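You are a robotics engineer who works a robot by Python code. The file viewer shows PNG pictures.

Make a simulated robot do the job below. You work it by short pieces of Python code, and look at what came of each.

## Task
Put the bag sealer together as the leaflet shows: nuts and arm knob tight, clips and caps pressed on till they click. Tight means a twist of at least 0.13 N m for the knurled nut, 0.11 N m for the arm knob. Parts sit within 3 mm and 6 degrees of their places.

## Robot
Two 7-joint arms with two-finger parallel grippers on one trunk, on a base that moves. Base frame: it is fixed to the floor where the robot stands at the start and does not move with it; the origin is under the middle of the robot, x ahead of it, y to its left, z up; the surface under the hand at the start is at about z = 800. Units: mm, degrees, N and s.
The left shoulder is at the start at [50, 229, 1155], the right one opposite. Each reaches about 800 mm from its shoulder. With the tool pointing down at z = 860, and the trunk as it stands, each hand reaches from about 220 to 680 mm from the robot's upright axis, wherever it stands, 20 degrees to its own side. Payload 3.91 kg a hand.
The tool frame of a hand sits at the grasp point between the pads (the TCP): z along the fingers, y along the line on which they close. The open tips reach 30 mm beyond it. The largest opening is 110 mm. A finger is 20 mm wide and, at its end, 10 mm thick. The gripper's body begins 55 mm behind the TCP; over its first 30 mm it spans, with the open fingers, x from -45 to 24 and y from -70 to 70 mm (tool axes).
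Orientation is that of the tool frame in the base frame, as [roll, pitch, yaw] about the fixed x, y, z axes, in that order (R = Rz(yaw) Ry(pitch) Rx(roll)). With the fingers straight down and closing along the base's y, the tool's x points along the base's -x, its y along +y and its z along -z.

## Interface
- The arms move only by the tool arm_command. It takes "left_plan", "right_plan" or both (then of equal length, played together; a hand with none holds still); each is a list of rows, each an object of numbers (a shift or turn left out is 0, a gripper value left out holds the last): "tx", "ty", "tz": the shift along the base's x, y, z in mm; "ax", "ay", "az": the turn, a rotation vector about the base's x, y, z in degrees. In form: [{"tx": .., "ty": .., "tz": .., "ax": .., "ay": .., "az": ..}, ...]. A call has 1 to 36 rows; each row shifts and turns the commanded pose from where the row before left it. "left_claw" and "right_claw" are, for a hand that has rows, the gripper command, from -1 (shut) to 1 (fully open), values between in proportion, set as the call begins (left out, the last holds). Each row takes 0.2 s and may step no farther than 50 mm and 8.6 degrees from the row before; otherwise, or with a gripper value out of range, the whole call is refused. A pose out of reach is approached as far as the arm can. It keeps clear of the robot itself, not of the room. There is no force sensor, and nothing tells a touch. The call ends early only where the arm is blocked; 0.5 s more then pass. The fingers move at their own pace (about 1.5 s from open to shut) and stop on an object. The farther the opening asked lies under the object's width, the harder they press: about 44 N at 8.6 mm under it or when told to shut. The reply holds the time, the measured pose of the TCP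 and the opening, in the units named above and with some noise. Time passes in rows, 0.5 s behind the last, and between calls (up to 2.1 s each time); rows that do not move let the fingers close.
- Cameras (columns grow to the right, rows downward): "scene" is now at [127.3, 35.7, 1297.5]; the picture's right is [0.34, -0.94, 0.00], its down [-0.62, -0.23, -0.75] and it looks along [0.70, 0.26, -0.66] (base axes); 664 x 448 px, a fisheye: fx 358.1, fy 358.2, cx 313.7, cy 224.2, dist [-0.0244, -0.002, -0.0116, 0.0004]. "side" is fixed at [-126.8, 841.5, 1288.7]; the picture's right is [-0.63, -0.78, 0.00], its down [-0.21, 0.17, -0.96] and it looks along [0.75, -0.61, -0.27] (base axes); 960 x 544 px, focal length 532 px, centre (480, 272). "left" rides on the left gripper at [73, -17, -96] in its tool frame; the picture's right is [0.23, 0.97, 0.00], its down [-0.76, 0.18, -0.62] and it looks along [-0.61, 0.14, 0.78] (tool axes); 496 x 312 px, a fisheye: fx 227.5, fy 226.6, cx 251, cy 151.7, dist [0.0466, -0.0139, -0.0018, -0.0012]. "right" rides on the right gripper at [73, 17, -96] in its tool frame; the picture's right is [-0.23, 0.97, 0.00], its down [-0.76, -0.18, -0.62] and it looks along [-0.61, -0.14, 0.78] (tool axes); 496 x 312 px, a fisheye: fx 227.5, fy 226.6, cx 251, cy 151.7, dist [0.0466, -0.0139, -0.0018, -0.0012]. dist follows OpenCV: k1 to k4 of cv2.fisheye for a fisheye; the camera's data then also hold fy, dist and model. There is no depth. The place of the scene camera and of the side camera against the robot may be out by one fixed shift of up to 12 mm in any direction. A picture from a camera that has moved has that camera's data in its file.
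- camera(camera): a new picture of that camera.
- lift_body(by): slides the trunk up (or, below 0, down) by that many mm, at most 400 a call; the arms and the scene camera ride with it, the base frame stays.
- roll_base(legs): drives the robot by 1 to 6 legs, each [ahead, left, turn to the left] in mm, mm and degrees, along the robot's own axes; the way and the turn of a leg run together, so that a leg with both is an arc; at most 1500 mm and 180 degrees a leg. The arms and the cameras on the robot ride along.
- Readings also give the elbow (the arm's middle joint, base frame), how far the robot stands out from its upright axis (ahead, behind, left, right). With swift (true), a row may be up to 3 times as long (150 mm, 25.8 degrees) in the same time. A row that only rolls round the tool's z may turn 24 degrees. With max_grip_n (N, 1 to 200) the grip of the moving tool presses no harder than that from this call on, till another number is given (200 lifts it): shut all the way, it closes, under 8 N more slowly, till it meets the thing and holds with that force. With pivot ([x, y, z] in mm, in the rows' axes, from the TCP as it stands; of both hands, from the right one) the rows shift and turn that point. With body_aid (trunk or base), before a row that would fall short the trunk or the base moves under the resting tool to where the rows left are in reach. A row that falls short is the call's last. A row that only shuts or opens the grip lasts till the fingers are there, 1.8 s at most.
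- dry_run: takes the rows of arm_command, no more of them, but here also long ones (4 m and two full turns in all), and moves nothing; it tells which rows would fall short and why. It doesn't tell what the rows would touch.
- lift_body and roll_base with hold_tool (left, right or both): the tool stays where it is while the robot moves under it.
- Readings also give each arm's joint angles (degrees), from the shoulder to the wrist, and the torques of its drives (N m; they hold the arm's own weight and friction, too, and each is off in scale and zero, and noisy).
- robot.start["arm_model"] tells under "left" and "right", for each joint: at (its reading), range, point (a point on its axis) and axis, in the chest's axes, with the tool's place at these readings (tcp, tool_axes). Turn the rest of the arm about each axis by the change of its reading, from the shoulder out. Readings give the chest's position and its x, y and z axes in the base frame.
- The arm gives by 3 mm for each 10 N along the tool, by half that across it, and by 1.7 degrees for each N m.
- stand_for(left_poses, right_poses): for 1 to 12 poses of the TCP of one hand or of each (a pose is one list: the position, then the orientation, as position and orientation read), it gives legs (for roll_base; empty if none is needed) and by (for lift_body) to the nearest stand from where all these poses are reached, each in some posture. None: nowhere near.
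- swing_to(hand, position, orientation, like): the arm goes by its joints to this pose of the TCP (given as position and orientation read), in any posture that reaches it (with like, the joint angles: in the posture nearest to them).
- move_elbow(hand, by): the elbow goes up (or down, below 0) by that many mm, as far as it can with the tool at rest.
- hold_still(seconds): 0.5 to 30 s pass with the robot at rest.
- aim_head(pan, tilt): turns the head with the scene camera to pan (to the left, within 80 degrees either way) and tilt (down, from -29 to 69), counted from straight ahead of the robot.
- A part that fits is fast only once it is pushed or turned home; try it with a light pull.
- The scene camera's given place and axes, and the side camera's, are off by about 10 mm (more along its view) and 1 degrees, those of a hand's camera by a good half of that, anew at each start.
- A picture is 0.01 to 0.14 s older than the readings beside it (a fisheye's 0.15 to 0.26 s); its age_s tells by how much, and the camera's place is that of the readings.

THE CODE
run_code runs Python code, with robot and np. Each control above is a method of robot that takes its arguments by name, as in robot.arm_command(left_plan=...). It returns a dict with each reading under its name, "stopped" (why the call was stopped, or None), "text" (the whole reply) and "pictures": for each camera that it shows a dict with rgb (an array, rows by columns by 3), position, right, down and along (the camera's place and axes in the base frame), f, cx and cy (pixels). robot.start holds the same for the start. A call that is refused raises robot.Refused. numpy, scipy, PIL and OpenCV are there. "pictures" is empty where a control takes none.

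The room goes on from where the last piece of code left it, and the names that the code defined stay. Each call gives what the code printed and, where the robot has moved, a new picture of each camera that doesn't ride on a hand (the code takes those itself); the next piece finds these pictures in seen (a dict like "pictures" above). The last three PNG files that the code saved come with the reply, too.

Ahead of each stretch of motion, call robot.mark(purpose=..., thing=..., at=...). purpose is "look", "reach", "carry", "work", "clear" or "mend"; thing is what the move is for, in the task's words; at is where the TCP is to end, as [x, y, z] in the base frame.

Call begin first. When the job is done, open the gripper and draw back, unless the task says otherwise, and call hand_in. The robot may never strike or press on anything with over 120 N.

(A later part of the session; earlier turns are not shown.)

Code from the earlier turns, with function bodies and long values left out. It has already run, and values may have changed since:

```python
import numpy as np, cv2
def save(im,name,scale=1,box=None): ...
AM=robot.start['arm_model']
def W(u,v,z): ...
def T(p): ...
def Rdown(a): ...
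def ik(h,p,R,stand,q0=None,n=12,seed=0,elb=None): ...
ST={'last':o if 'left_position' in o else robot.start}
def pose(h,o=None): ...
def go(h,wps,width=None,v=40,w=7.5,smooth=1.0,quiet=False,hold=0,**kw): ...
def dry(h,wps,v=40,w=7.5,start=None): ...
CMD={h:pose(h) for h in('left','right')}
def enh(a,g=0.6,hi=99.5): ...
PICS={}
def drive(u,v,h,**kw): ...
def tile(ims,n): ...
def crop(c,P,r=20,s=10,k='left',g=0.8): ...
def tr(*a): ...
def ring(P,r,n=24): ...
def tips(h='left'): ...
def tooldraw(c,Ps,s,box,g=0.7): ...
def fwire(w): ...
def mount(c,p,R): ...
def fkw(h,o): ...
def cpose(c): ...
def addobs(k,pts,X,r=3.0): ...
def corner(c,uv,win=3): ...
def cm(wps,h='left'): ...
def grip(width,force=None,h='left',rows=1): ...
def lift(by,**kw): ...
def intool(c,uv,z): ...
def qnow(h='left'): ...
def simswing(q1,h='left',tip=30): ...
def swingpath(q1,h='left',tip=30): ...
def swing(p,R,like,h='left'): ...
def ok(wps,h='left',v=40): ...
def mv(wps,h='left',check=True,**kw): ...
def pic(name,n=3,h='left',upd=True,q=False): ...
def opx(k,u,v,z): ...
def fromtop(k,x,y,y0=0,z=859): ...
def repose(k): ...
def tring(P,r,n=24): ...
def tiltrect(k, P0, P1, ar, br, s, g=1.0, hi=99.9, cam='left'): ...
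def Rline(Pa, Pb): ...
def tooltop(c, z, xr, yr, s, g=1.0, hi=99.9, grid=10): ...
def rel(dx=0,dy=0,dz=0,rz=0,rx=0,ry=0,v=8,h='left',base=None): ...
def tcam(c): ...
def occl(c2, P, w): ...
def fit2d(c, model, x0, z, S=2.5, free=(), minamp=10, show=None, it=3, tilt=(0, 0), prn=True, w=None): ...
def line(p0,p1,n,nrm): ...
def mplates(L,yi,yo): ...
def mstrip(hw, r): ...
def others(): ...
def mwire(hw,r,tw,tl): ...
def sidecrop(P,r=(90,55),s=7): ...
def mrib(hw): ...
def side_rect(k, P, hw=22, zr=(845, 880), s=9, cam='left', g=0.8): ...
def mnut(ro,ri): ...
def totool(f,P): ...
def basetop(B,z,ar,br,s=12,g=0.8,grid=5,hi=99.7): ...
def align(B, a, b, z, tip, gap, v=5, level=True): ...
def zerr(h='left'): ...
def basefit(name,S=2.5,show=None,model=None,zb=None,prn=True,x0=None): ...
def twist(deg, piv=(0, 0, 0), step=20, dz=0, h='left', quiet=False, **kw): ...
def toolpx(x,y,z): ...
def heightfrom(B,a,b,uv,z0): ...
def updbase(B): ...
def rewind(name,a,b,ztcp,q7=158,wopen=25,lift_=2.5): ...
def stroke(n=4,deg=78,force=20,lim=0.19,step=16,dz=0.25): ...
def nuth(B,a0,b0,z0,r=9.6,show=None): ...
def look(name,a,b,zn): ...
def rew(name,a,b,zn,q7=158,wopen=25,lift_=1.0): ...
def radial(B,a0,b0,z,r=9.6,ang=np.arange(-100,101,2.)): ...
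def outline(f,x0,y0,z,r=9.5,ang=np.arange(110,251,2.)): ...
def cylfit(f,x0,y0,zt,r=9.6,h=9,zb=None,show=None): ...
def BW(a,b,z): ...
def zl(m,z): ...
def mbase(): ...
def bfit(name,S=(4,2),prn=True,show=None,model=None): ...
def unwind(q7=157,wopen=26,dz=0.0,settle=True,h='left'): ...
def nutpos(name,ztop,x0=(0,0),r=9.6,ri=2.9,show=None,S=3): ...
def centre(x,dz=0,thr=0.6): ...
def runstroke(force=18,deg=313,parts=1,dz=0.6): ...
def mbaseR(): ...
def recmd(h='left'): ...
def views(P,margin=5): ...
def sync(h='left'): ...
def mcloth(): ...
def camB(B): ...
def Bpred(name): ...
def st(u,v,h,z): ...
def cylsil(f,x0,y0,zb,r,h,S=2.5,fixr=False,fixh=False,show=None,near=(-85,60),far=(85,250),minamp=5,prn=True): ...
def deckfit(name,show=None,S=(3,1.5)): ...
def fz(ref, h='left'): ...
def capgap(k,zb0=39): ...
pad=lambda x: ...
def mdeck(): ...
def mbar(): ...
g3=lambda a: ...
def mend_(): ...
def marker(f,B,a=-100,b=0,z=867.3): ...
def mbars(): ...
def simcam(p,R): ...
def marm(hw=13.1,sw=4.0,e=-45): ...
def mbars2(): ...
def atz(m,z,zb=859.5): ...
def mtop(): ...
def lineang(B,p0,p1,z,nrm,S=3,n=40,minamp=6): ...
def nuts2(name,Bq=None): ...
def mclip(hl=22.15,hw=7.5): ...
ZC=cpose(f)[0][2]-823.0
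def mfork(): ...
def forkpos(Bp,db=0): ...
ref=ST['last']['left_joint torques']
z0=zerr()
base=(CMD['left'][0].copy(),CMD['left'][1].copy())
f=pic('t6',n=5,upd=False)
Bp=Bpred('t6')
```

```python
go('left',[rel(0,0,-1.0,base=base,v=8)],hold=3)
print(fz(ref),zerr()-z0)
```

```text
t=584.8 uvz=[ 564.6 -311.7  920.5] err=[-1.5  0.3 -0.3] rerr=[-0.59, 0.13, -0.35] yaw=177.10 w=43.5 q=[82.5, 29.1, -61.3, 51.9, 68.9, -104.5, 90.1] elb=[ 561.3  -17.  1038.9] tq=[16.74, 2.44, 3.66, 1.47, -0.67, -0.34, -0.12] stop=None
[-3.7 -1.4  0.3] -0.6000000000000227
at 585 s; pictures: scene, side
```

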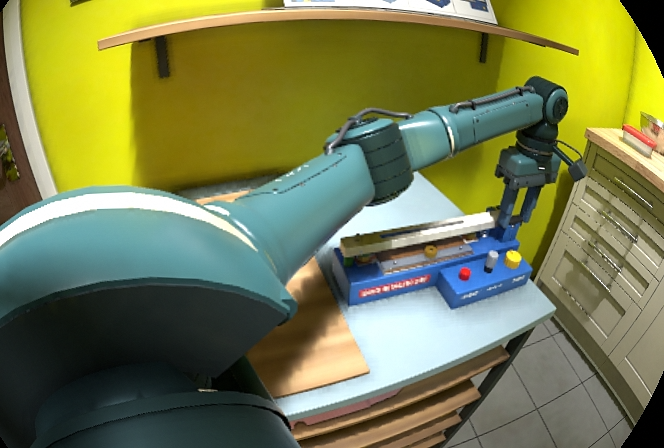

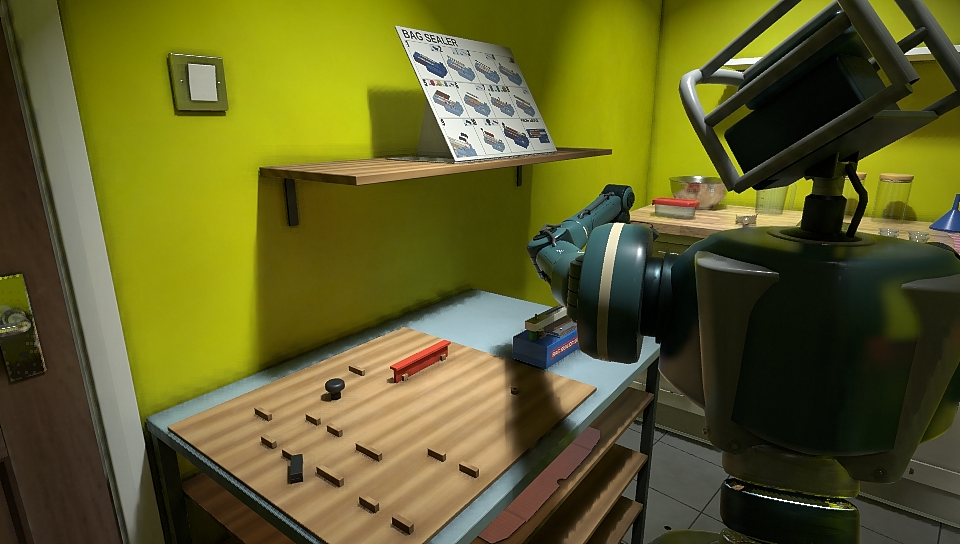

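```python
go('left',[rel(0.6,-0.2,-3.2,base=base,v=3)],hold=3)
print(fz(ref),zerr()-z0)
```

```text
t=585.7 uvz=[ 564.6 -311.7  920.5] err=[-0.9  0.4 -2.5] rerr=[-0.59, 0.13, -0.35] yaw=177.10 w=43.5 q=[82.5, 29.2, -61.3, 52.2, 68.8, -104.6, 90.2] elb=[ 561.3  -17.  1038.9] tq=[19.5, 2.89, 4.51, 2.3, -0.42, -0.73, -0.04] stop=None
[-2.7 -3.8 -5.1] -2.7999999999999545
at 586 s; pictures: scene, side
```

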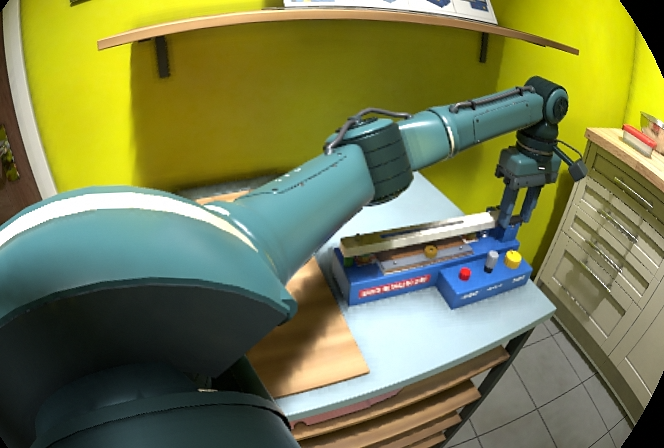

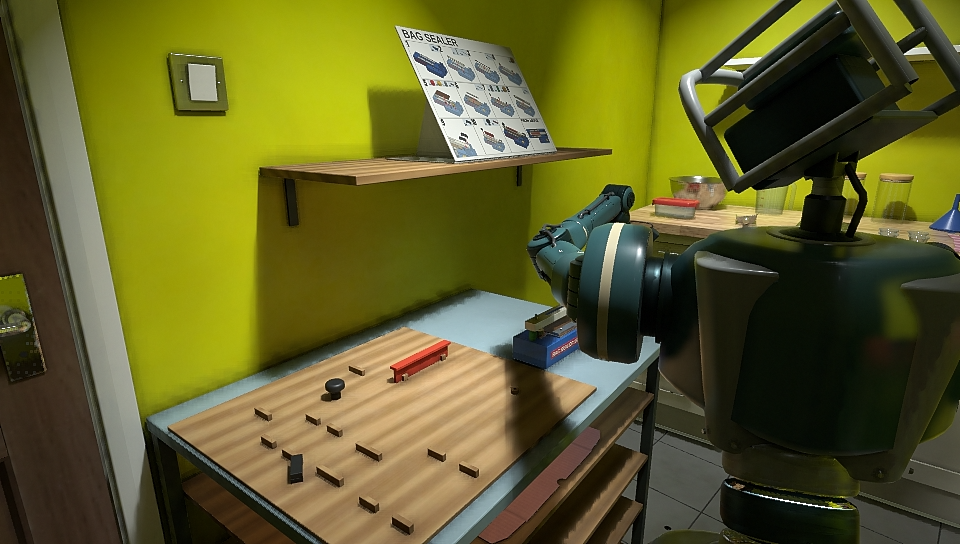

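```python
go('left',[rel(1.0,-0.6,-0.6,base=base,v=3)],quiet=True)
robot.mark(purpose='clear',thing='black clip',at=[float(x) for x in W(565,-312,936)])
go('left',[],width=58,hold=2,quiet=True)
f=pic('t7',n=5,upd=False);Bp=Bpred('t7')
save(enh(f['rgb'],0.7),'a.png',scale=4,box=(160,30,330,170))
sync();p0=T(pose('left')[0])
Rc=Rdown(54.3);c2=T(W(673.6,490.7,0)+Rc[:,0]*3);print(c2)
wp=[(W(p0[0],p0[1],935),None,15),(W(640,-215,936),Rdown(160),40),(W(675,-60,920),Rdown(135),45),(W(678,220,890),Rdown(92),45),(W(c2[0],c2[1]-25,875),Rdown(57),40),(W(c2[0],c2[1],866),Rc,20),(W(c2[0],c2[1],854),Rc,12)]
print(dry('left',cm(wp)))
for s in ik('left',W(c2[0],c2[1],850),Rc,st(121.9,200.9,-74.6,1062),q0=qnow('left'),n=8): print(s[0].round(),T(s[1]).round())
print(AM['left']['range'])
```

```text
[t7] uvz=[565.02, -313.41, 921.02] yaw=177.25 lean(u,v)=[0.2, -0.11] off=[-0.  -0.9  0.6] cam-read=[ 0.4 -1.7  0.6]
[675.4 493.1   0. ]
left hand would fall short: row 17, 18, 19, 20, 21, 22, 23 (row 17: joint 2 at its end (1 is at the shoulder); short by 28.0 mm and 4.0 degrees; another posture of the arm reaches the last pose; with body_aid the robot looks for a place from which the rows are in reach)
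None
[138.  64.  67.  99.  73.  66. -35.] [ 651.  217. 1158.]
[ 88.  67.  95.  99. -89. -87. 142.] [ 666.  193. 1056.]
[ -62.   18.  102.   99.   65. -113. -122.] [395. 492. 930.]
[[-66.0, 170.0], [-23.0, 147.0], [-147.0, 147.0], [2.0, 144.0], [-164.0, 164.0], [-115.0, 115.0], [-172.0, 172.0]]
at 587 s; pictures: scene, side, a.png
```

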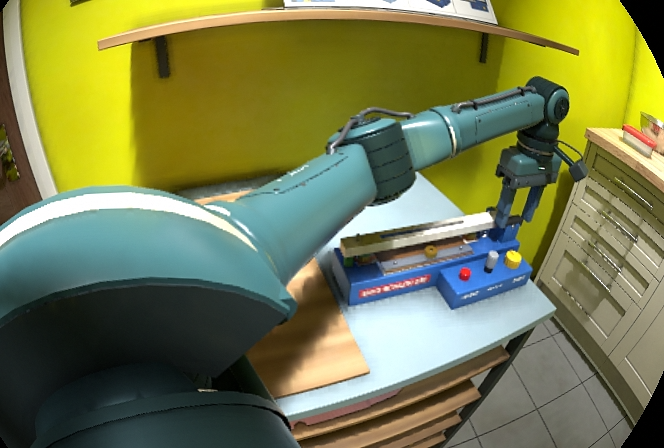

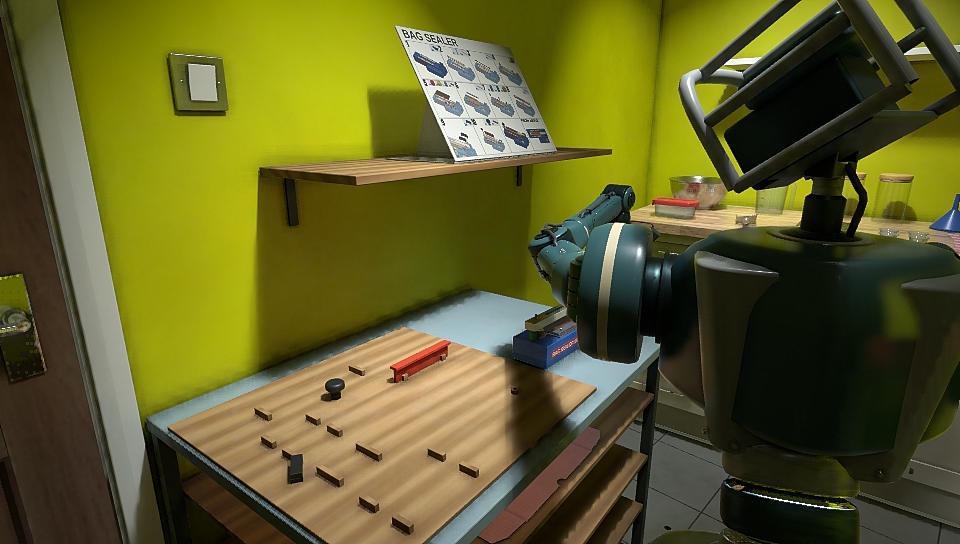

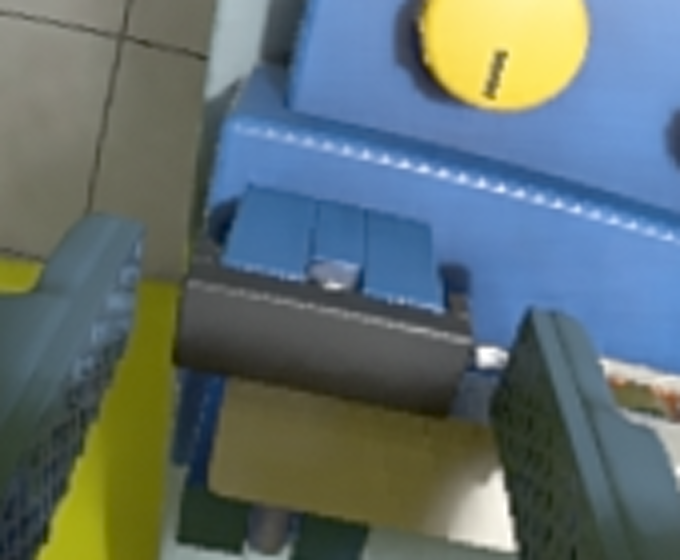

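```python
def reachchk(S,poses):
    for nm,p,a,el in poses:
        best=None
        for q0 in([75,100,-75,90,90,-90,0],[80,45,-65,60,75,-100,0]):
            r=ik('left',W(*p),Rdown(a),S,q0=np.array(q0,float),n=1,elb=el)
            if r: best=r[0];break
        print('  ',nm,None if best is None else (best[0].round().tolist(),T(best[1]).round().tolist()))
poses=[('clip2',(675,493,849),54,1090),('fork',(617,-317,920),-3,1045),('forkhi',(617,-317,948),-3,1050),('knob',(800,328,860),120,1090),('stud',(605,-35,935),200,1050),('bar',(759,145,865),90,1060),('slot',(599,-145,930),87,1040)]
for S in((110,70,-48),(112,90,-52),(105,30,-42)):
    print(S);reachchk(st(*S,1062),poses)
```

```text
(110, 70, -48)
   clip2 ([81.0, 130.0, -94.0, 86.0, 97.0, -80.0, -123.0], [379.0, 489.0, 1090.0])
   fork ([86.0, 6.0, -62.0, 38.0, 66.0, -103.0, -106.0], [531.0, -35.0, 1050.0])
   forkhi ([89.0, 5.0, -60.0, 36.0, 65.0, -106.0, -107.0], [527.0, -40.0, 1065.0])
   knob ([63.0, 102.0, -73.0, 76.0, 98.0, -82.0, -38.0], [516.0, 420.0, 1088.0])
   stud ([83.0, 64.0, -70.0, 113.0, 93.0, -104.0, 116.0], [616.0, 256.0, 1051.0])
   bar ([75.0, 88.0, -76.0, 93.0, 90.0, -89.0, -37.0], [562.0, 372.0, 1060.0])
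   slot ([83.0, 44.0, -70.0, 95.0, 86.0, -106.0, 5.0], [621.0, 144.0, 1041.0])
(112, 90, -52)
   clip2 ([82.0, 136.0, -95.0, 89.0, 96.0, -80.0, -122.0], [379.0, 496.0, 1090.0])
   fork ([86.0, 9.0, -62.0, 38.0, 66.0, -103.0, -105.0], [537.0, -34.0, 1050.0])
   forkhi ([88.0, 7.0, -59.0, 36.0, 63.0, -106.0, -106.0], [532.0, -39.0, 1063.0])
   knob ([70.0, 107.0, -81.0, 79.0, 97.0, -82.0, -36.0], [520.0, 430.0, 1089.0])
   stud ([82.0, 67.0, -69.0, 114.0, 93.0, -104.0, 118.0], [627.0, 255.0, 1051.0])
   bar ([80.0, 93.0, -82.0, 96.0, 90.0, -88.0, -35.0], [571.0, 379.0, 1064.0])
   slot ([83.0, 46.0, -70.0, 96.0, 86.0, -106.0, 7.0], [629.0, 143.0, 1041.0])
(105, 30, -42)
   clip2 ([78.0, 120.0, -92.0, 77.0, 98.0, -80.0, -128.0], [380.0, 464.0, 1090.0])
   fork ([86.0, 5.0, -65.0, 43.0, 69.0, -103.0, -106.0], [531.0, -36.0, 1049.0])
   forkhi ([87.0, 3.0, -58.0, 41.0, 63.0, -108.0, -108.0], [524.0, -43.0, 1056.0])
   knob ([37.0, 94.0, -45.0, 67.0, 96.0, -84.0, -44.0], [508.0, 393.0, 1077.0])
   stud ([83.0, 62.0, -70.0, 112.0, 92.0, -104.0, 112.0], [593.0, 256.0, 1050.0])
   bar ([83.0, 83.0, -84.0, 89.0, 89.0, -90.0, -42.0], [543.0, 354.0, 1057.0])
   slot ([83.0, 41.0, -70.0, 96.0, 86.0, -106.0, 2.0], [605.0, 145.0, 1041.0])
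at 587 s; pictures: none, as the robot has not moved
```

```python
print({k:v for k,v in ST['last'].items() if 'stand' in k or 'out' in k})
robot.mark(purpose='reach',thing='black clip',at=[float(x) for x in W(c2[0],c2[1],849)])
mv([(W(p0[0],p0[1],935),None,15),(W(640,-215,937),Rdown(150),40),(W(660,-60,930),Rdown(115),45),(W(640,70,912),Rdown(88),45)],w=8.3)
drive(110,50,-46);sync()
p0=T(pose('left')[0])
wp=[(W(c2[0]-5,c2[1]-60,882),Rdown(64),45),(W(c2[0],c2[1],866),Rc,25),(W(c2[0],c2[1],855),Rc,12)]
print(dry('left',cm(wp)))
```

```text
{"left joints allow a turn about the tool's z of": [260.0, -80.0], 'stands out': [674.0, 295.0, 431.0, 549.0]}
t=590.1 uvz=[636.9  71.  912.1] err=[-2.8  0.2  0.3] rerr=[-0.3, 0.11, -0.3] yaw=87.70 w=57.8 q=[65.1, 111.4, -64.1, 125.5, 98.8, -86.6, -1.7] elb=[ 619.7  372.6 1115.1] tq=[1.9, 5.41, 5.11, -0.93, 0.07, -0.17, 0.04] stop=None
base [115.   52.4] -46.3 chest z 1065.8 None
t=592.1 uvz=[626.6 179.6 910.6] err=[0. 0. 0.] rerr=[0.0, 0.0, 0.0] yaw=115.90 w=57.8 q=[65.1, 111.4, -64.1, 125.5, 98.8, -86.6, -1.6] elb=[ 472.7  439.3 1112.7] tq=[1.52, 5.55, 4.54, -1.03, 0.05, -0.08, -0.02] stop=None
every row is in reach
None
at 592 s; pictures: scene, side
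```

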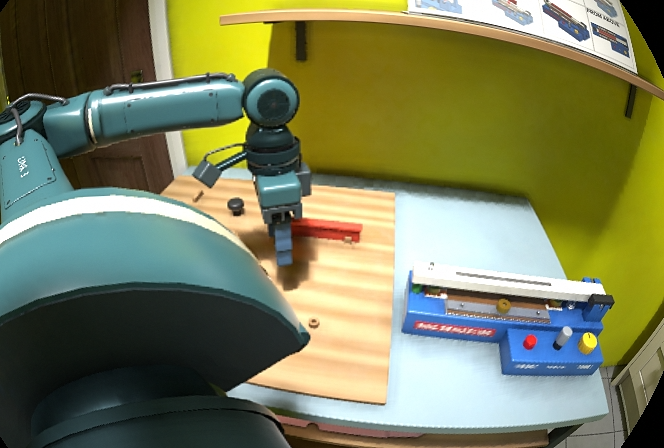

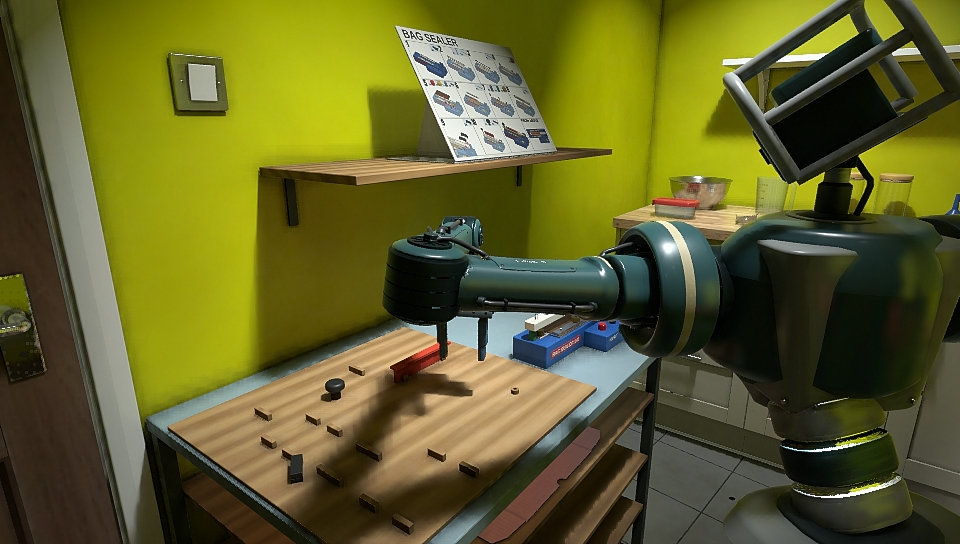

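```python
f0=pic('v0',upd=False)
mv(wp,hold=3,w=8.3)
f=pic('v1',n=6);zt=cpose(f)[0][2]-823.1
xc=fit2d(f,lambda hl:mclip(hl,7.25),[-3,0,0,22.15],zt,S=4)
save(enh(f['rgb'],0.6),'a.png',scale=2)
save(tile([tooltop(f,zt,(-30,30),(-45,45),9,g=0.6,grid=5,hi=97),tooltop(f,zt+4.7,(-30,30),(-45,45),9,g=0.6,grid=5,hi=97)],2),'b.png');print(zt)
```

```text
[v0] uvz=[627.43, 178.38, 911.28] yaw=116.07 lean(u,v)=[0.08, -0.39] off=[ 0.8 -1.2  0.7] cam-read=[ 1.3 -1.4  1.2]
t=594.9 uvz=[675.7 492.8 855.5] err=[ 0.7 -1.2  0.7] rerr=[0.26, 0.19, 0.2] yaw=54.50 w=57.8 q=[75.2, 127.9, -93.3, 82.9, 100.9, -76.5, -125.5] elb=[ 385.3  473.3 1112.9] tq=[-4.01, 5.91, 5.35, -0.79, -0.04, -0.05, 0.01] stop=None
[v1] uvz=[676.31, 491.86, 855.37] yaw=54.55 lean(u,v)=[-0.2, 0.22] off=[ 1.3 -2.1  0.6] cam-read=[ 0.9 -0.8 -0.5]
fit [-3.29, 0.51, -0.56, 22.66] +- [0.04, 0.07, 0.18, 0.07] n 40 med px 0.12
32.2695507014281
at 595 s; pictures: scene, side, a.png, b.png
```

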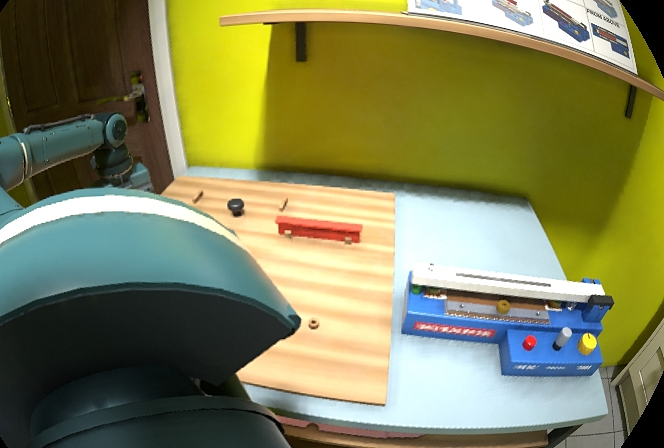

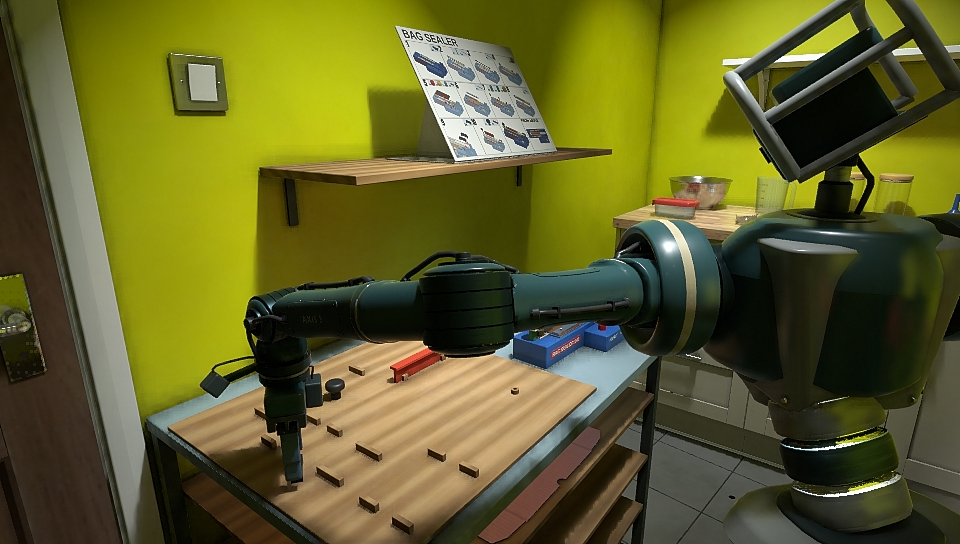

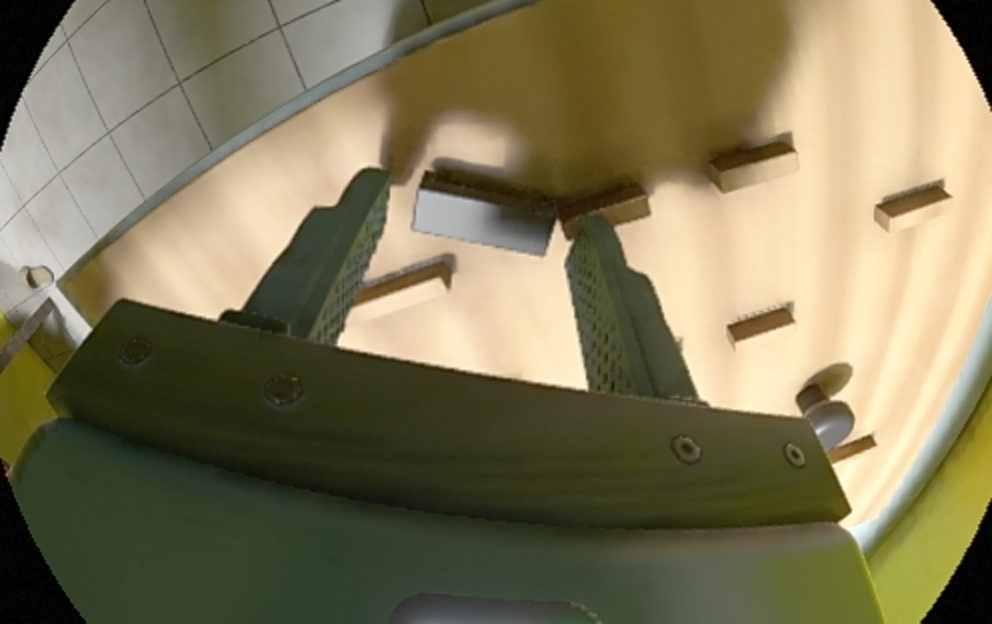

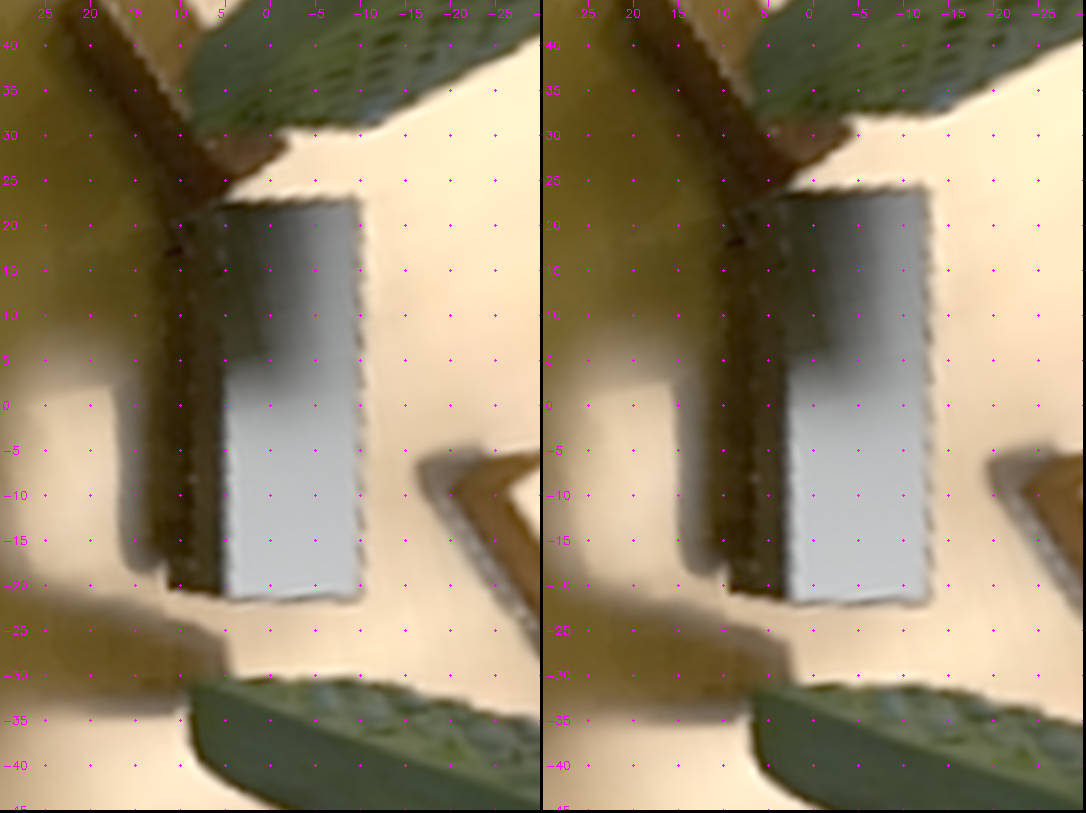

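```python
ref=ST['last']['left_joint torques']
go('left',[rel(0.2,0.55,6.9,-0.5,v=5)],hold=2)
print(fz(ref))
f=pic('v2',n=4);zt=cpose(f)[0][2]-823.1;print(zt)
xc=fit2d(f,lambda hl:mclip(hl,7.25),[-3,0,0,22.15],zt,S=2.5)
```

```text
t=595.8 uvz=[674.5 493.2 850.1] err=[-1.1 -0.6  2.2] rerr=[0.08, -0.06, 0.2] yaw=55.00 w=57.6 q=[75.5, 127.8, -94.2, 82.9, 100.9, -75.7, -125.1] elb=[ 385.4  472.4 1111.5] tq=[-3.08, 4.37, 4.02, -0.72, -0.03, 0.1, -0.07] stop=None
[-1.3  0.   5.5]
[v2] uvz=[674.32, 492.48, 850.14] yaw=55.10 lean(u,v)=[-0.02, 0.1] off=[-1.3 -1.3  2.2] cam-read=[-0.6 -0.4 -0.1]
27.043521993161903
fit [-1.94, 1.13, -0.39, 21.83] +- [0.04, 0.05, 0.21, 0.05] n 37 med px 0.08
at 596 s; pictures: scene, side
```

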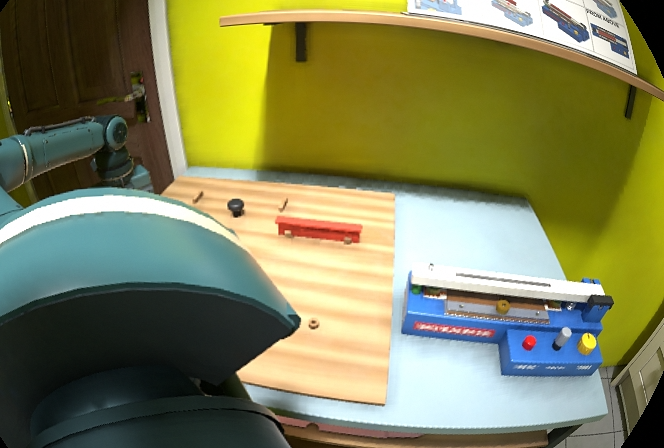

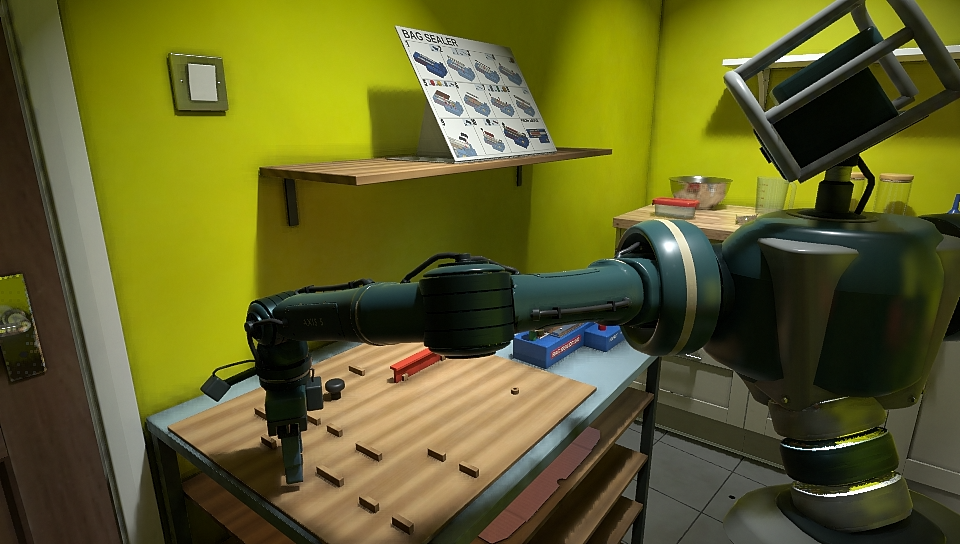

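```python
go('left',[rel(0.5,0.4,-2.0,-0.3,v=4)],hold=1);print(fz(ref))
go('left',[],width=0,hold=1,max_grip_n=24);print(fz(ref))
f=pic('v3',n=4);ZC2=cpose(f)[0][2]-823.1;print(ZC2)
xc=fit2d(f,lambda hl:mclip(hl,7.25),[-2.5,0,0,22.15],ZC2,S=2.5)
sync()
robot.mark(purpose='carry',thing='black clip',at=[float(x) for x in BW(-170.2,25,924)])
go('left',[rel(0,-1.0,-16,v=8)],hold=3)
f=pic('v4',n=4)
xc=fit2d(f,lambda hl:mclip(hl,7.25),[-2.5,0,0,22.15],ZC2,S=2.5)
save(tile([tooltop(PICS[k],ZC2,(-25,25),(-35,35),11,g=0.6,grid=5,hi=97) for k in('v3','v4')],2),'b.png')
```

```text
t=596.3 uvz=[675.5 494.7 850.8] err=[-0.7  0.7  0.9] rerr=[0.06, 0.08, 0.1] yaw=55.20 w=57.8 q=[75.4, 127.7, -94.0, 82.5, 101.0, -76.0, -125.1] elb=[ 385.4  472.4 1111.5] tq=[-3.03, 5.69, 5.03, -1.53, 0.09, 0.13, 0.01] stop=None
[-1.1 -0.6  1.1]
t=597.5 uvz=[675.4 494.9 851. ] err=[-0.8  1.   1.1] rerr=[0.0, 0.0, 0.3] yaw=55.40 w=44.0 q=[75.4, 127.7, -94.0, 82.5, 101.1, -75.9, -125.0] elb=[ 385.4  472.4 1111.5] tq=[-3.43, 5.01, 5.27, -1.06, -0.01, 0.0, -0.05] stop=None
[-0.7 -0.   0.9]
[v3] uvz=[675.69, 493.79, 850.9] yaw=55.43 lean(u,v)=[-0.03, 0.01] off=[-0.5 -0.2  1. ] cam-read=[ 0.3 -1.2 -0.4]
27.801519283740504
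fit [-3.52, 0.0, -0.3, 22.15] +- [0.06, 10.0, 0.2, 1.5] n 24 med px 0.07
t=599.0 uvz=[673.9 494.4 868.1] err=[-0.6 -1.   1.1] rerr=[0.0, 0.0, 0.3] yaw=55.40 w=44.0 q=[74.4, 128.5, -91.0, 83.0, 101.4, -78.1, -124.9] elb=[ 381.7  470.7 1115.9] tq=[-3.62, 5.27, 5.3, -1.2, -0.02, 0.02, -0.02] stop=None
[v4] uvz=[674.76, 493.2, 867.78] yaw=55.55 lean(u,v)=[0.04, 0.02] off=[ 0.2 -2.3  0.8] cam-read=[ 1.3 -1.5 -0.8]
fit [-3.2, 0.01, 0.99, 22.15] +- [0.15, 10.0, 0.23, 1.5] n 24 med px 0.15
at 599 s; pictures: scene, side, b.png
```

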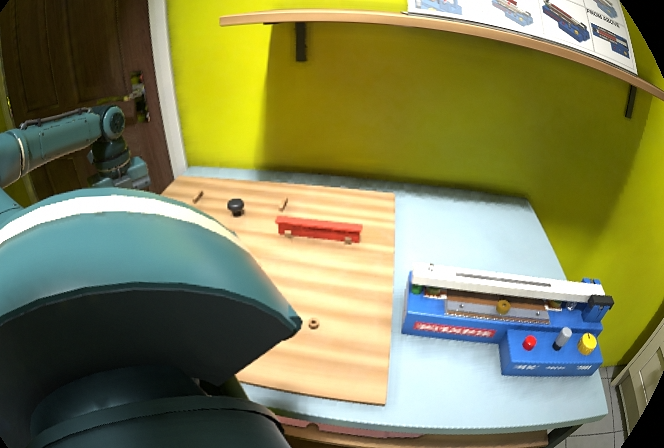

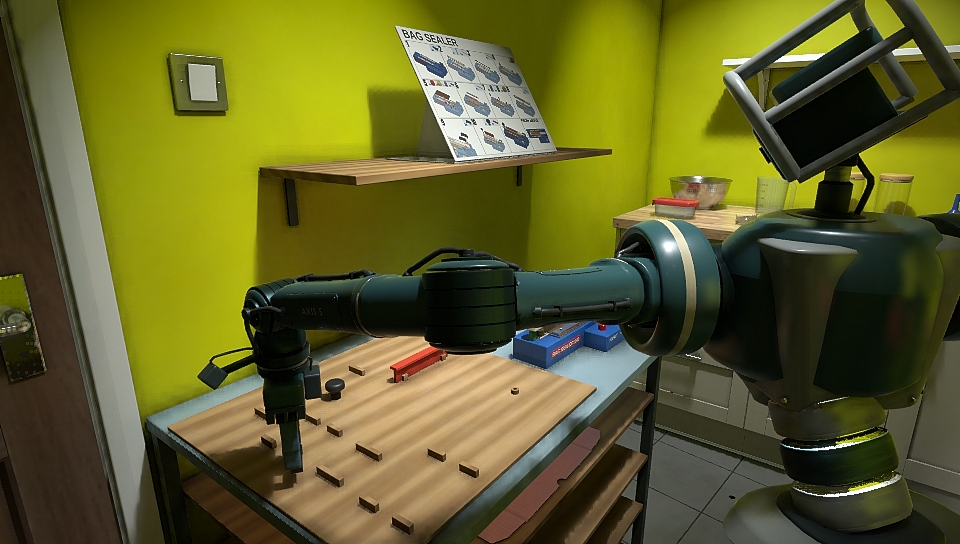

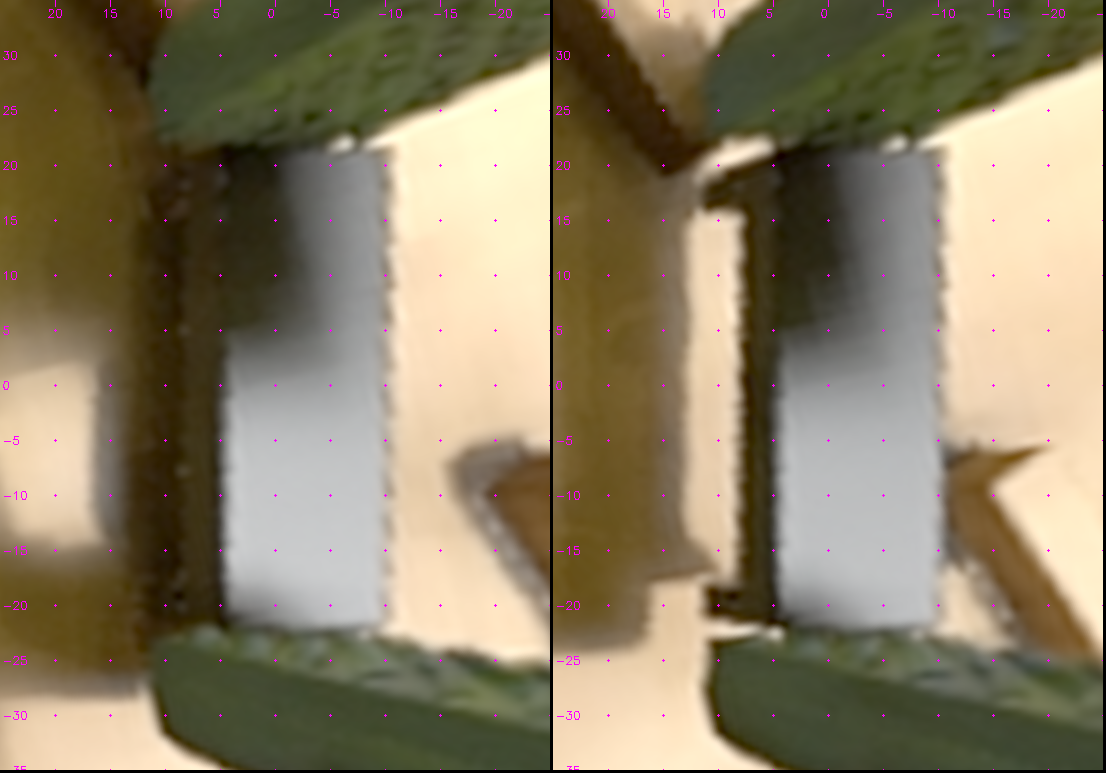

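```python
sync()
Rf=Rdown(-2.85);pg=T(BW(-170.0,26.2,0));print(pg)
wp=[(W(675,440,885),Rdown(52),30),(W(678,60,905),Rdown(25),45),(W(668,-200,935),Rdown(5),45),(W(pg[0]+14,pg[1]+18,950),Rf,30),(W(pg[0],pg[1]+2.5,949),Rf,15)]
mv(wp,hold=4)
f=pic('v5',n=6);Bp=Bpred('v5')
xc=fit2d(f,lambda hl:mclip(hl,7.25),[-3,0,0,22.15],ZC2,S=2.5)
save(enh(f['rgb'],0.7),'a.png',scale=2)
save(tile([basetop(Bp,888.4,(-205,-135),(-45,45),9,grid=5,g=0.6),basetop(Bp,852.2,(-205,-135),(-45,45),9,grid=5,g=0.6)],2),'b.png');print(camB(Bp))
save(tooltop(f,ZC2,(-25,25),(-35,35),11,g=0.6,grid=5,hi=97),'c.png')
```

```text
[ 616.7 -316.5    0. ]
t=604.5 uvz=[ 619.9 -313.8  948.6] err=[ 3.5 -0.6 -0.2] rerr=[-0.09, 0.2, 0.25] yaw=-2.60 w=44.0 q=[90.4, 9.9, -71.2, 45.5, 77.0, -103.6, -102.0] elb=[ 550.8  -26.8 1074.6] tq=[17.9, 0.5, 3.73, 1.7, 0.01, -0.02, -0.04] stop=None
[v5] uvz=[618.8, -314.09, 949.0] yaw=-2.59 lean(u,v)=[-0.21, -0.07] off=[ 2.4 -0.9  0.2] cam-read=[-2.5  0.4  0.6]
fit [-3.33, -0.01, 0.48, 22.15] +- [0.08, 10.0, 0.2, 1.5] n 24 med px 0.05
[-156.4   94.8 1044.4]
at 605 s; pictures: scene, side, a.png, b.png, c.png
```

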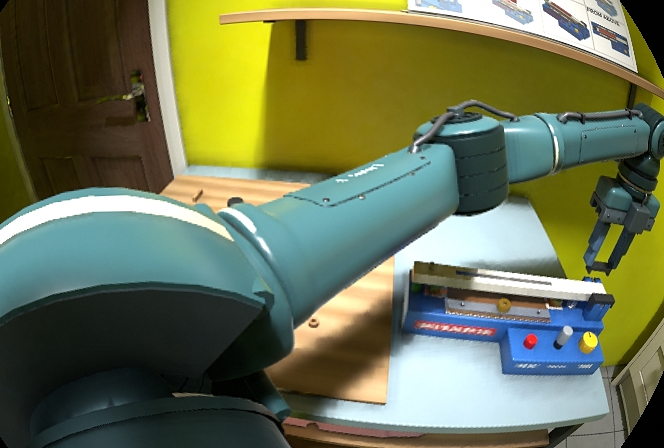

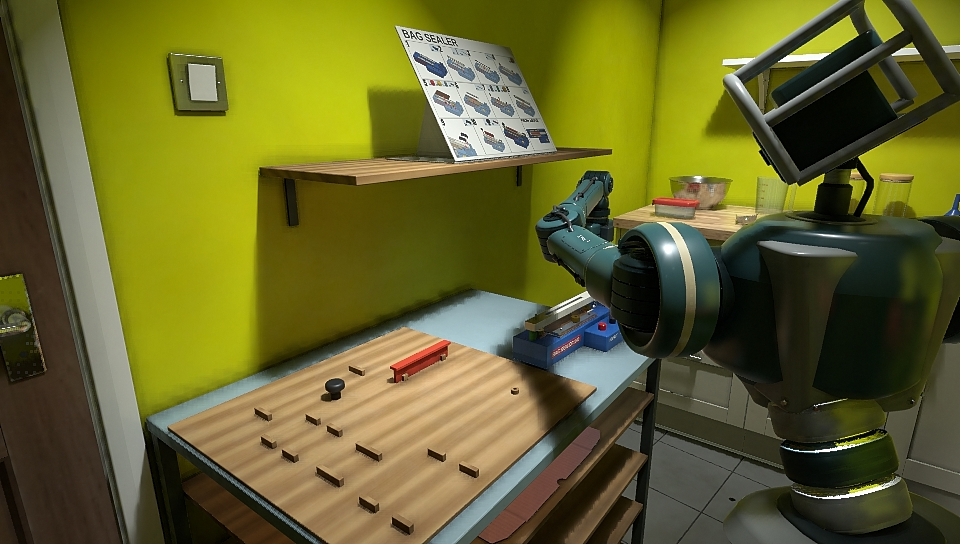

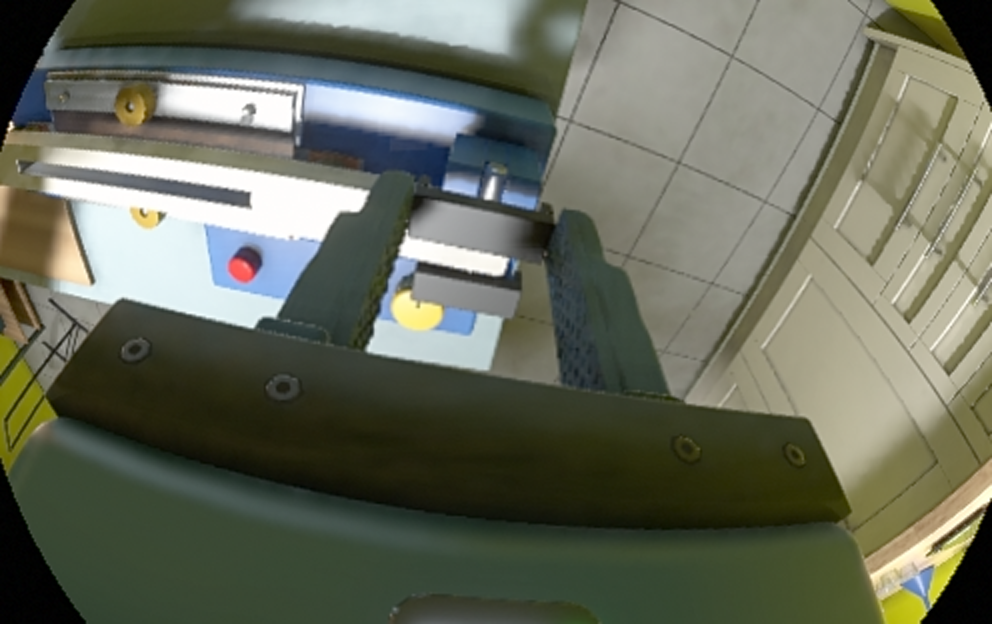

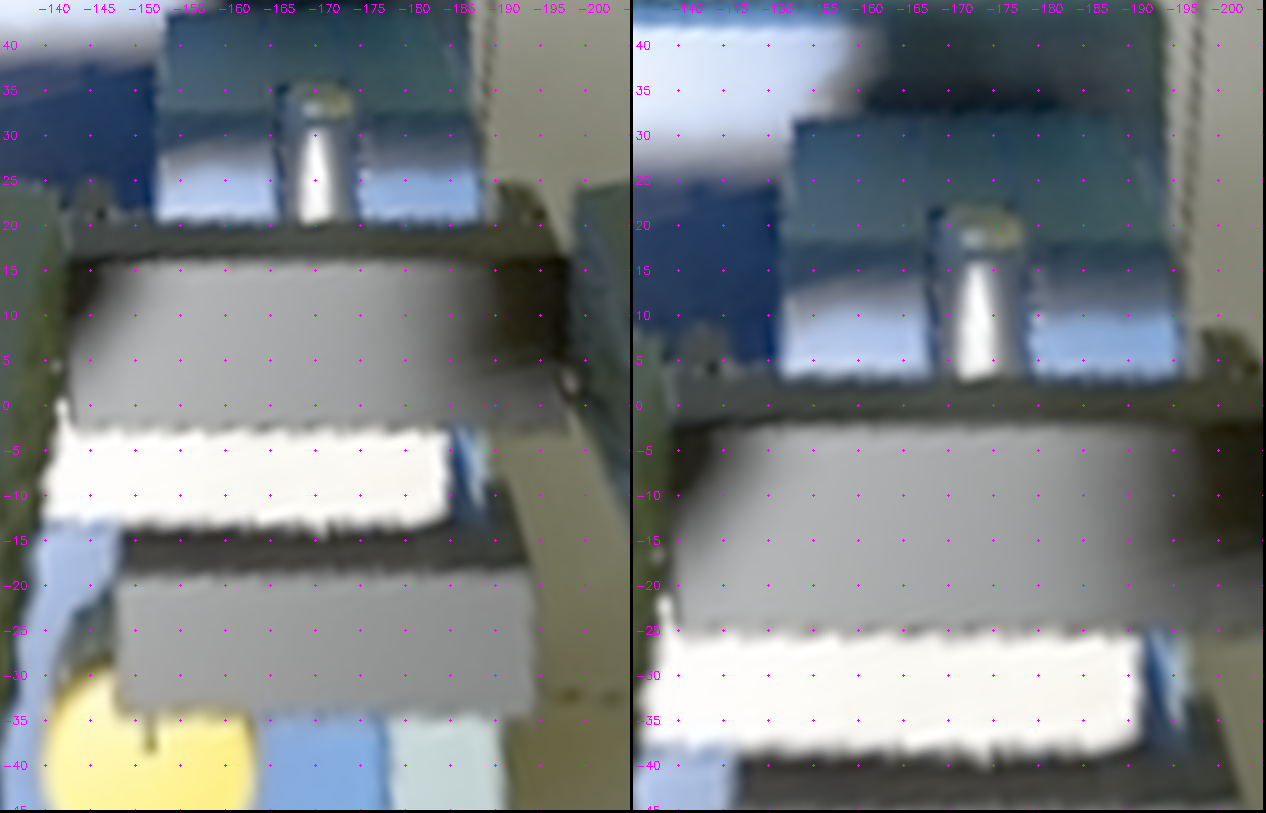

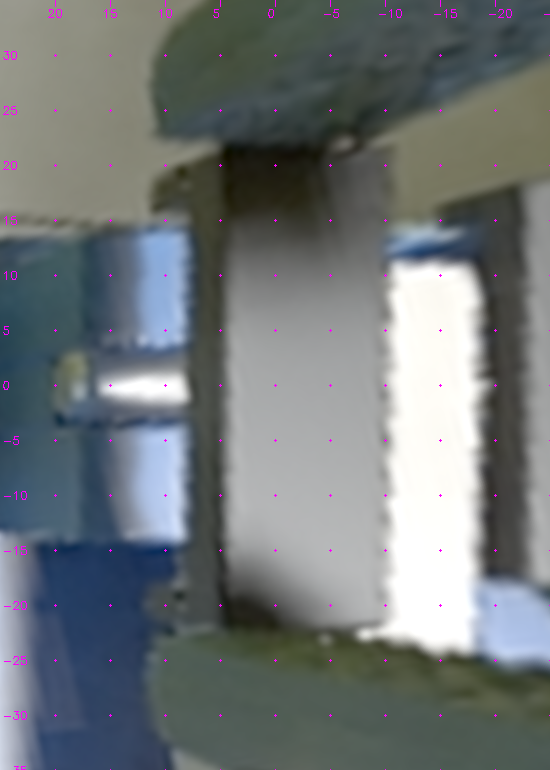

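```python
t=Bp(-170.35,24.5,888.4);d=Bp(-270,24.5,888.4)-t;ang=-np.degrees(np.arctan2(d[0],d[1]));print(t,ang)
go('left',[rel(t[0]+2.95,t[1]+0.2,14,ang*0.7,v=8)],hold=4)
f=pic('v6',n=6);Bp=Bpred('v6')
lineang(Bp,(-154,31.9),(-180,31.9),852.2,(0,1),S=3,n=16,minamp=4)
lineang(Bp,(-188.3,28),(-188.3,32),888.4,(-1,0),S=2.5,n=5,minamp=4)
lineang(Bp,(-152.3,28),(-152.3,32),888.4,(1,0),S=2.5,n=5,minamp=4)
save(tile([basetop(Bp,888.4,(-205,-135),(-45,45),9,grid=5,g=0.6),basetop(Bp,852.2,(-205,-135),(-45,45),9,grid=5,g=0.6)],2),'b.png');print(camB(Bp),Bp(-170.35,24.5,888.4))
```

```text
[-3.4  2.8 60.6] 0.35570451154363186
t=606.0 uvz=[ 617.7 -315.8  934.8] err=[2.  0.3 0. ] rerr=[0.02, 0.3, -0.0] yaw=-3.10 w=44.0 q=[89.0, 9.3, -71.5, 44.9, 76.3, -102.1, -102.7] elb=[ 550.4  -30.8 1066.9] tq=[17.96, 0.42, 3.67, 1.7, 0.0, -0.03, 0.02] stop=None
[v6] uvz=[617.54, -316.92, 934.65] yaw=-3.06 lean(u,v)=[-0.14, -0.06] off=[ 1.8 -0.7 -0.2] cam-read=[-0.7 -1.2 -0.5]
line [-154.0, 31.82] [-180.0, 31.95] tilt deg 0.27 n 16 med 0.07
line [-187.06, 28.0] [-187.06, 32.0] tilt deg -0.02 n 5 med 0.0
line [-152.3, 28.0] [-151.26, 32.0] tilt deg 14.78 n 4 med 0.08
[-159.9   93.7 1030.2] [-2.4 -0.  46.3]
at 606 s; pictures: scene, side, b.png
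```

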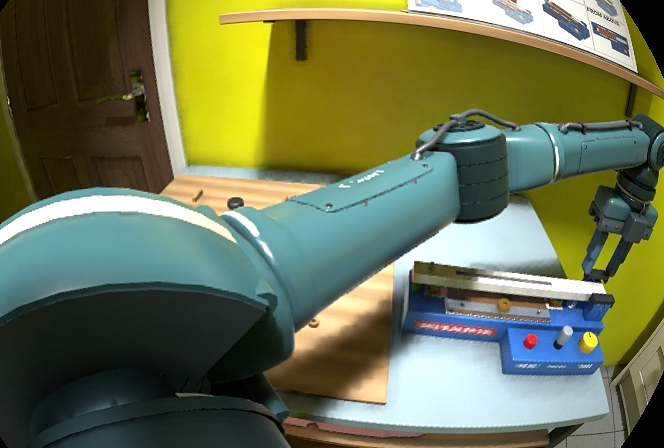

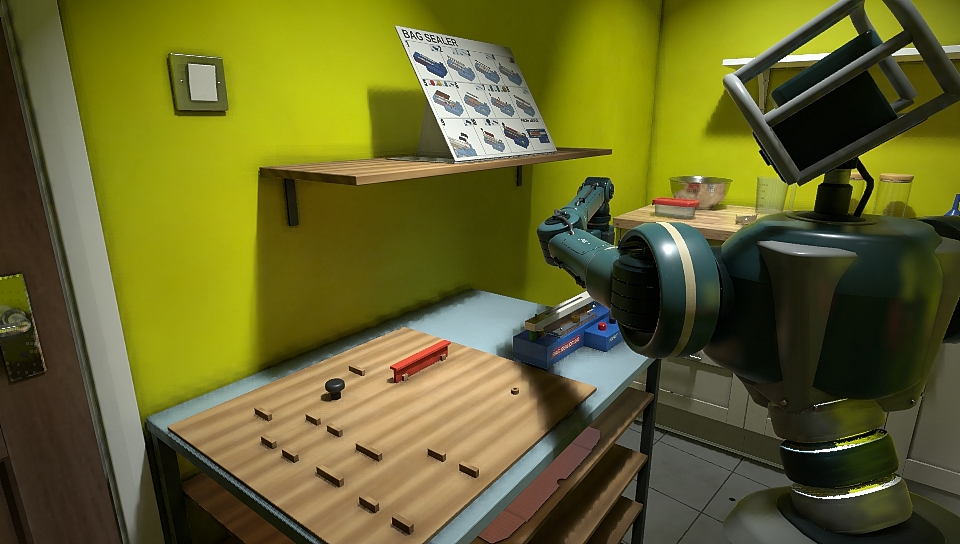

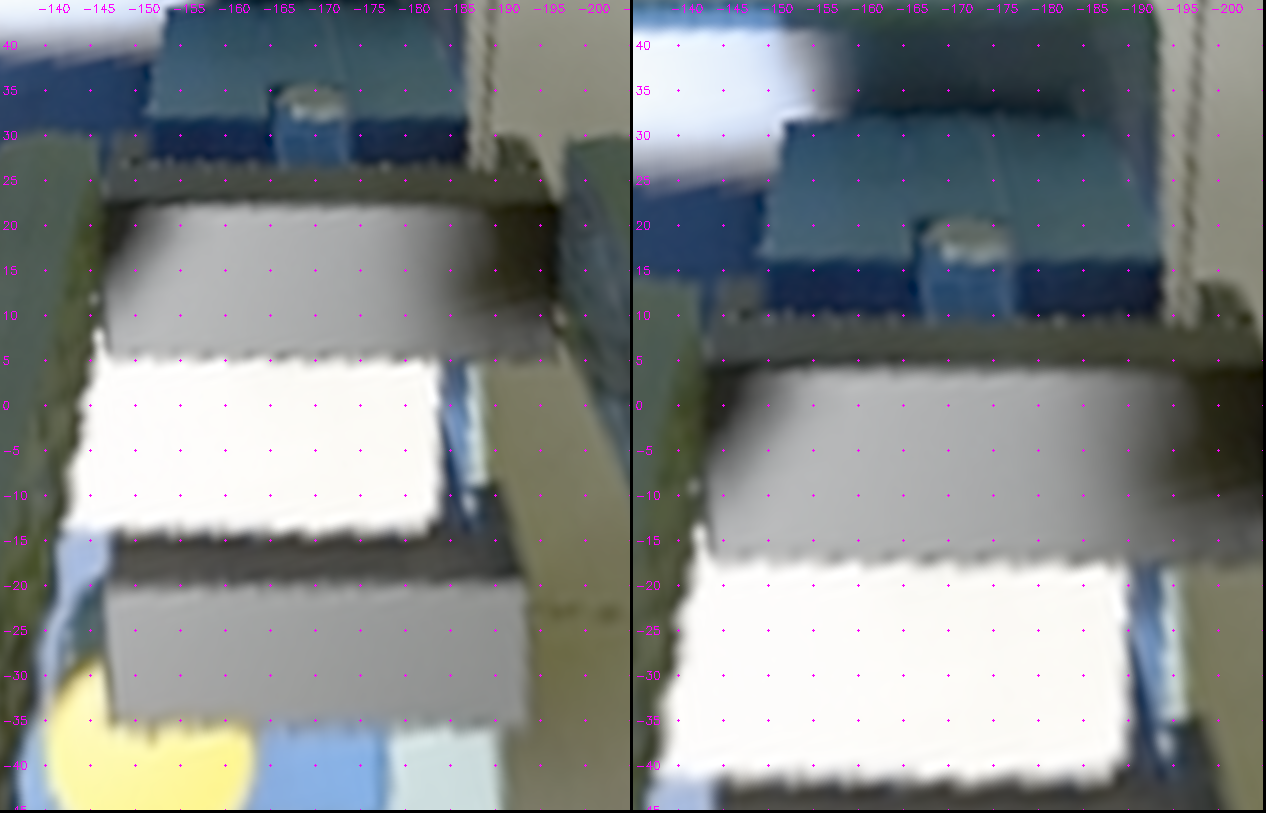

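```python
ref=ST['last']['left_joint torques'];z0=zerr()
go('left',[rel(0.45,-1.0,0.8,v=4),rel(0.45,-1.0,10,v=5)],hold=3)
print(fz(ref),zerr()-z0)
f=pic('v7',n=5,upd=False);Bp=Bpred('v7')
save(tile([basetop(Bp,888.4,(-205,-135),(-45,45),9,grid=5,g=0.6),tooltop(f,ZC2,(-25,25),(-35,35),11.5,g=0.6,grid=5,hi=97)],2),'b.png');print(camB(Bp),Bp(-170.35,24.5,888.4))
```

```text
t=607.5 uvz=[ 617.1 -314.7  925.8] err=[0.8 0.4 1. ] rerr=[-0.2, 0.01, 0.1] yaw=-3.00 w=44.0 q=[87.9, 10.0, -71.6, 46.2, 75.8, -101.3, -102.1] elb=[ 554.   -26.1 1062.1] tq=[16.49, -0.93, 3.5, 2.11, 0.61, -0.95, 0.03] stop=None
[ 4.2 -4.   1. ] 1.0
[v7] uvz=[616.86, -316.19, 925.16] yaw=-2.98 lean(u,v)=[-0.07, -0.08] off=[ 0.6 -1.   0.4] cam-read=[-0.7 -1.9 -1.5]
[-159.1   92.8 1020.8] [-1.8  0.6 36.8]
at 608 s; pictures: scene, side, b.png
```

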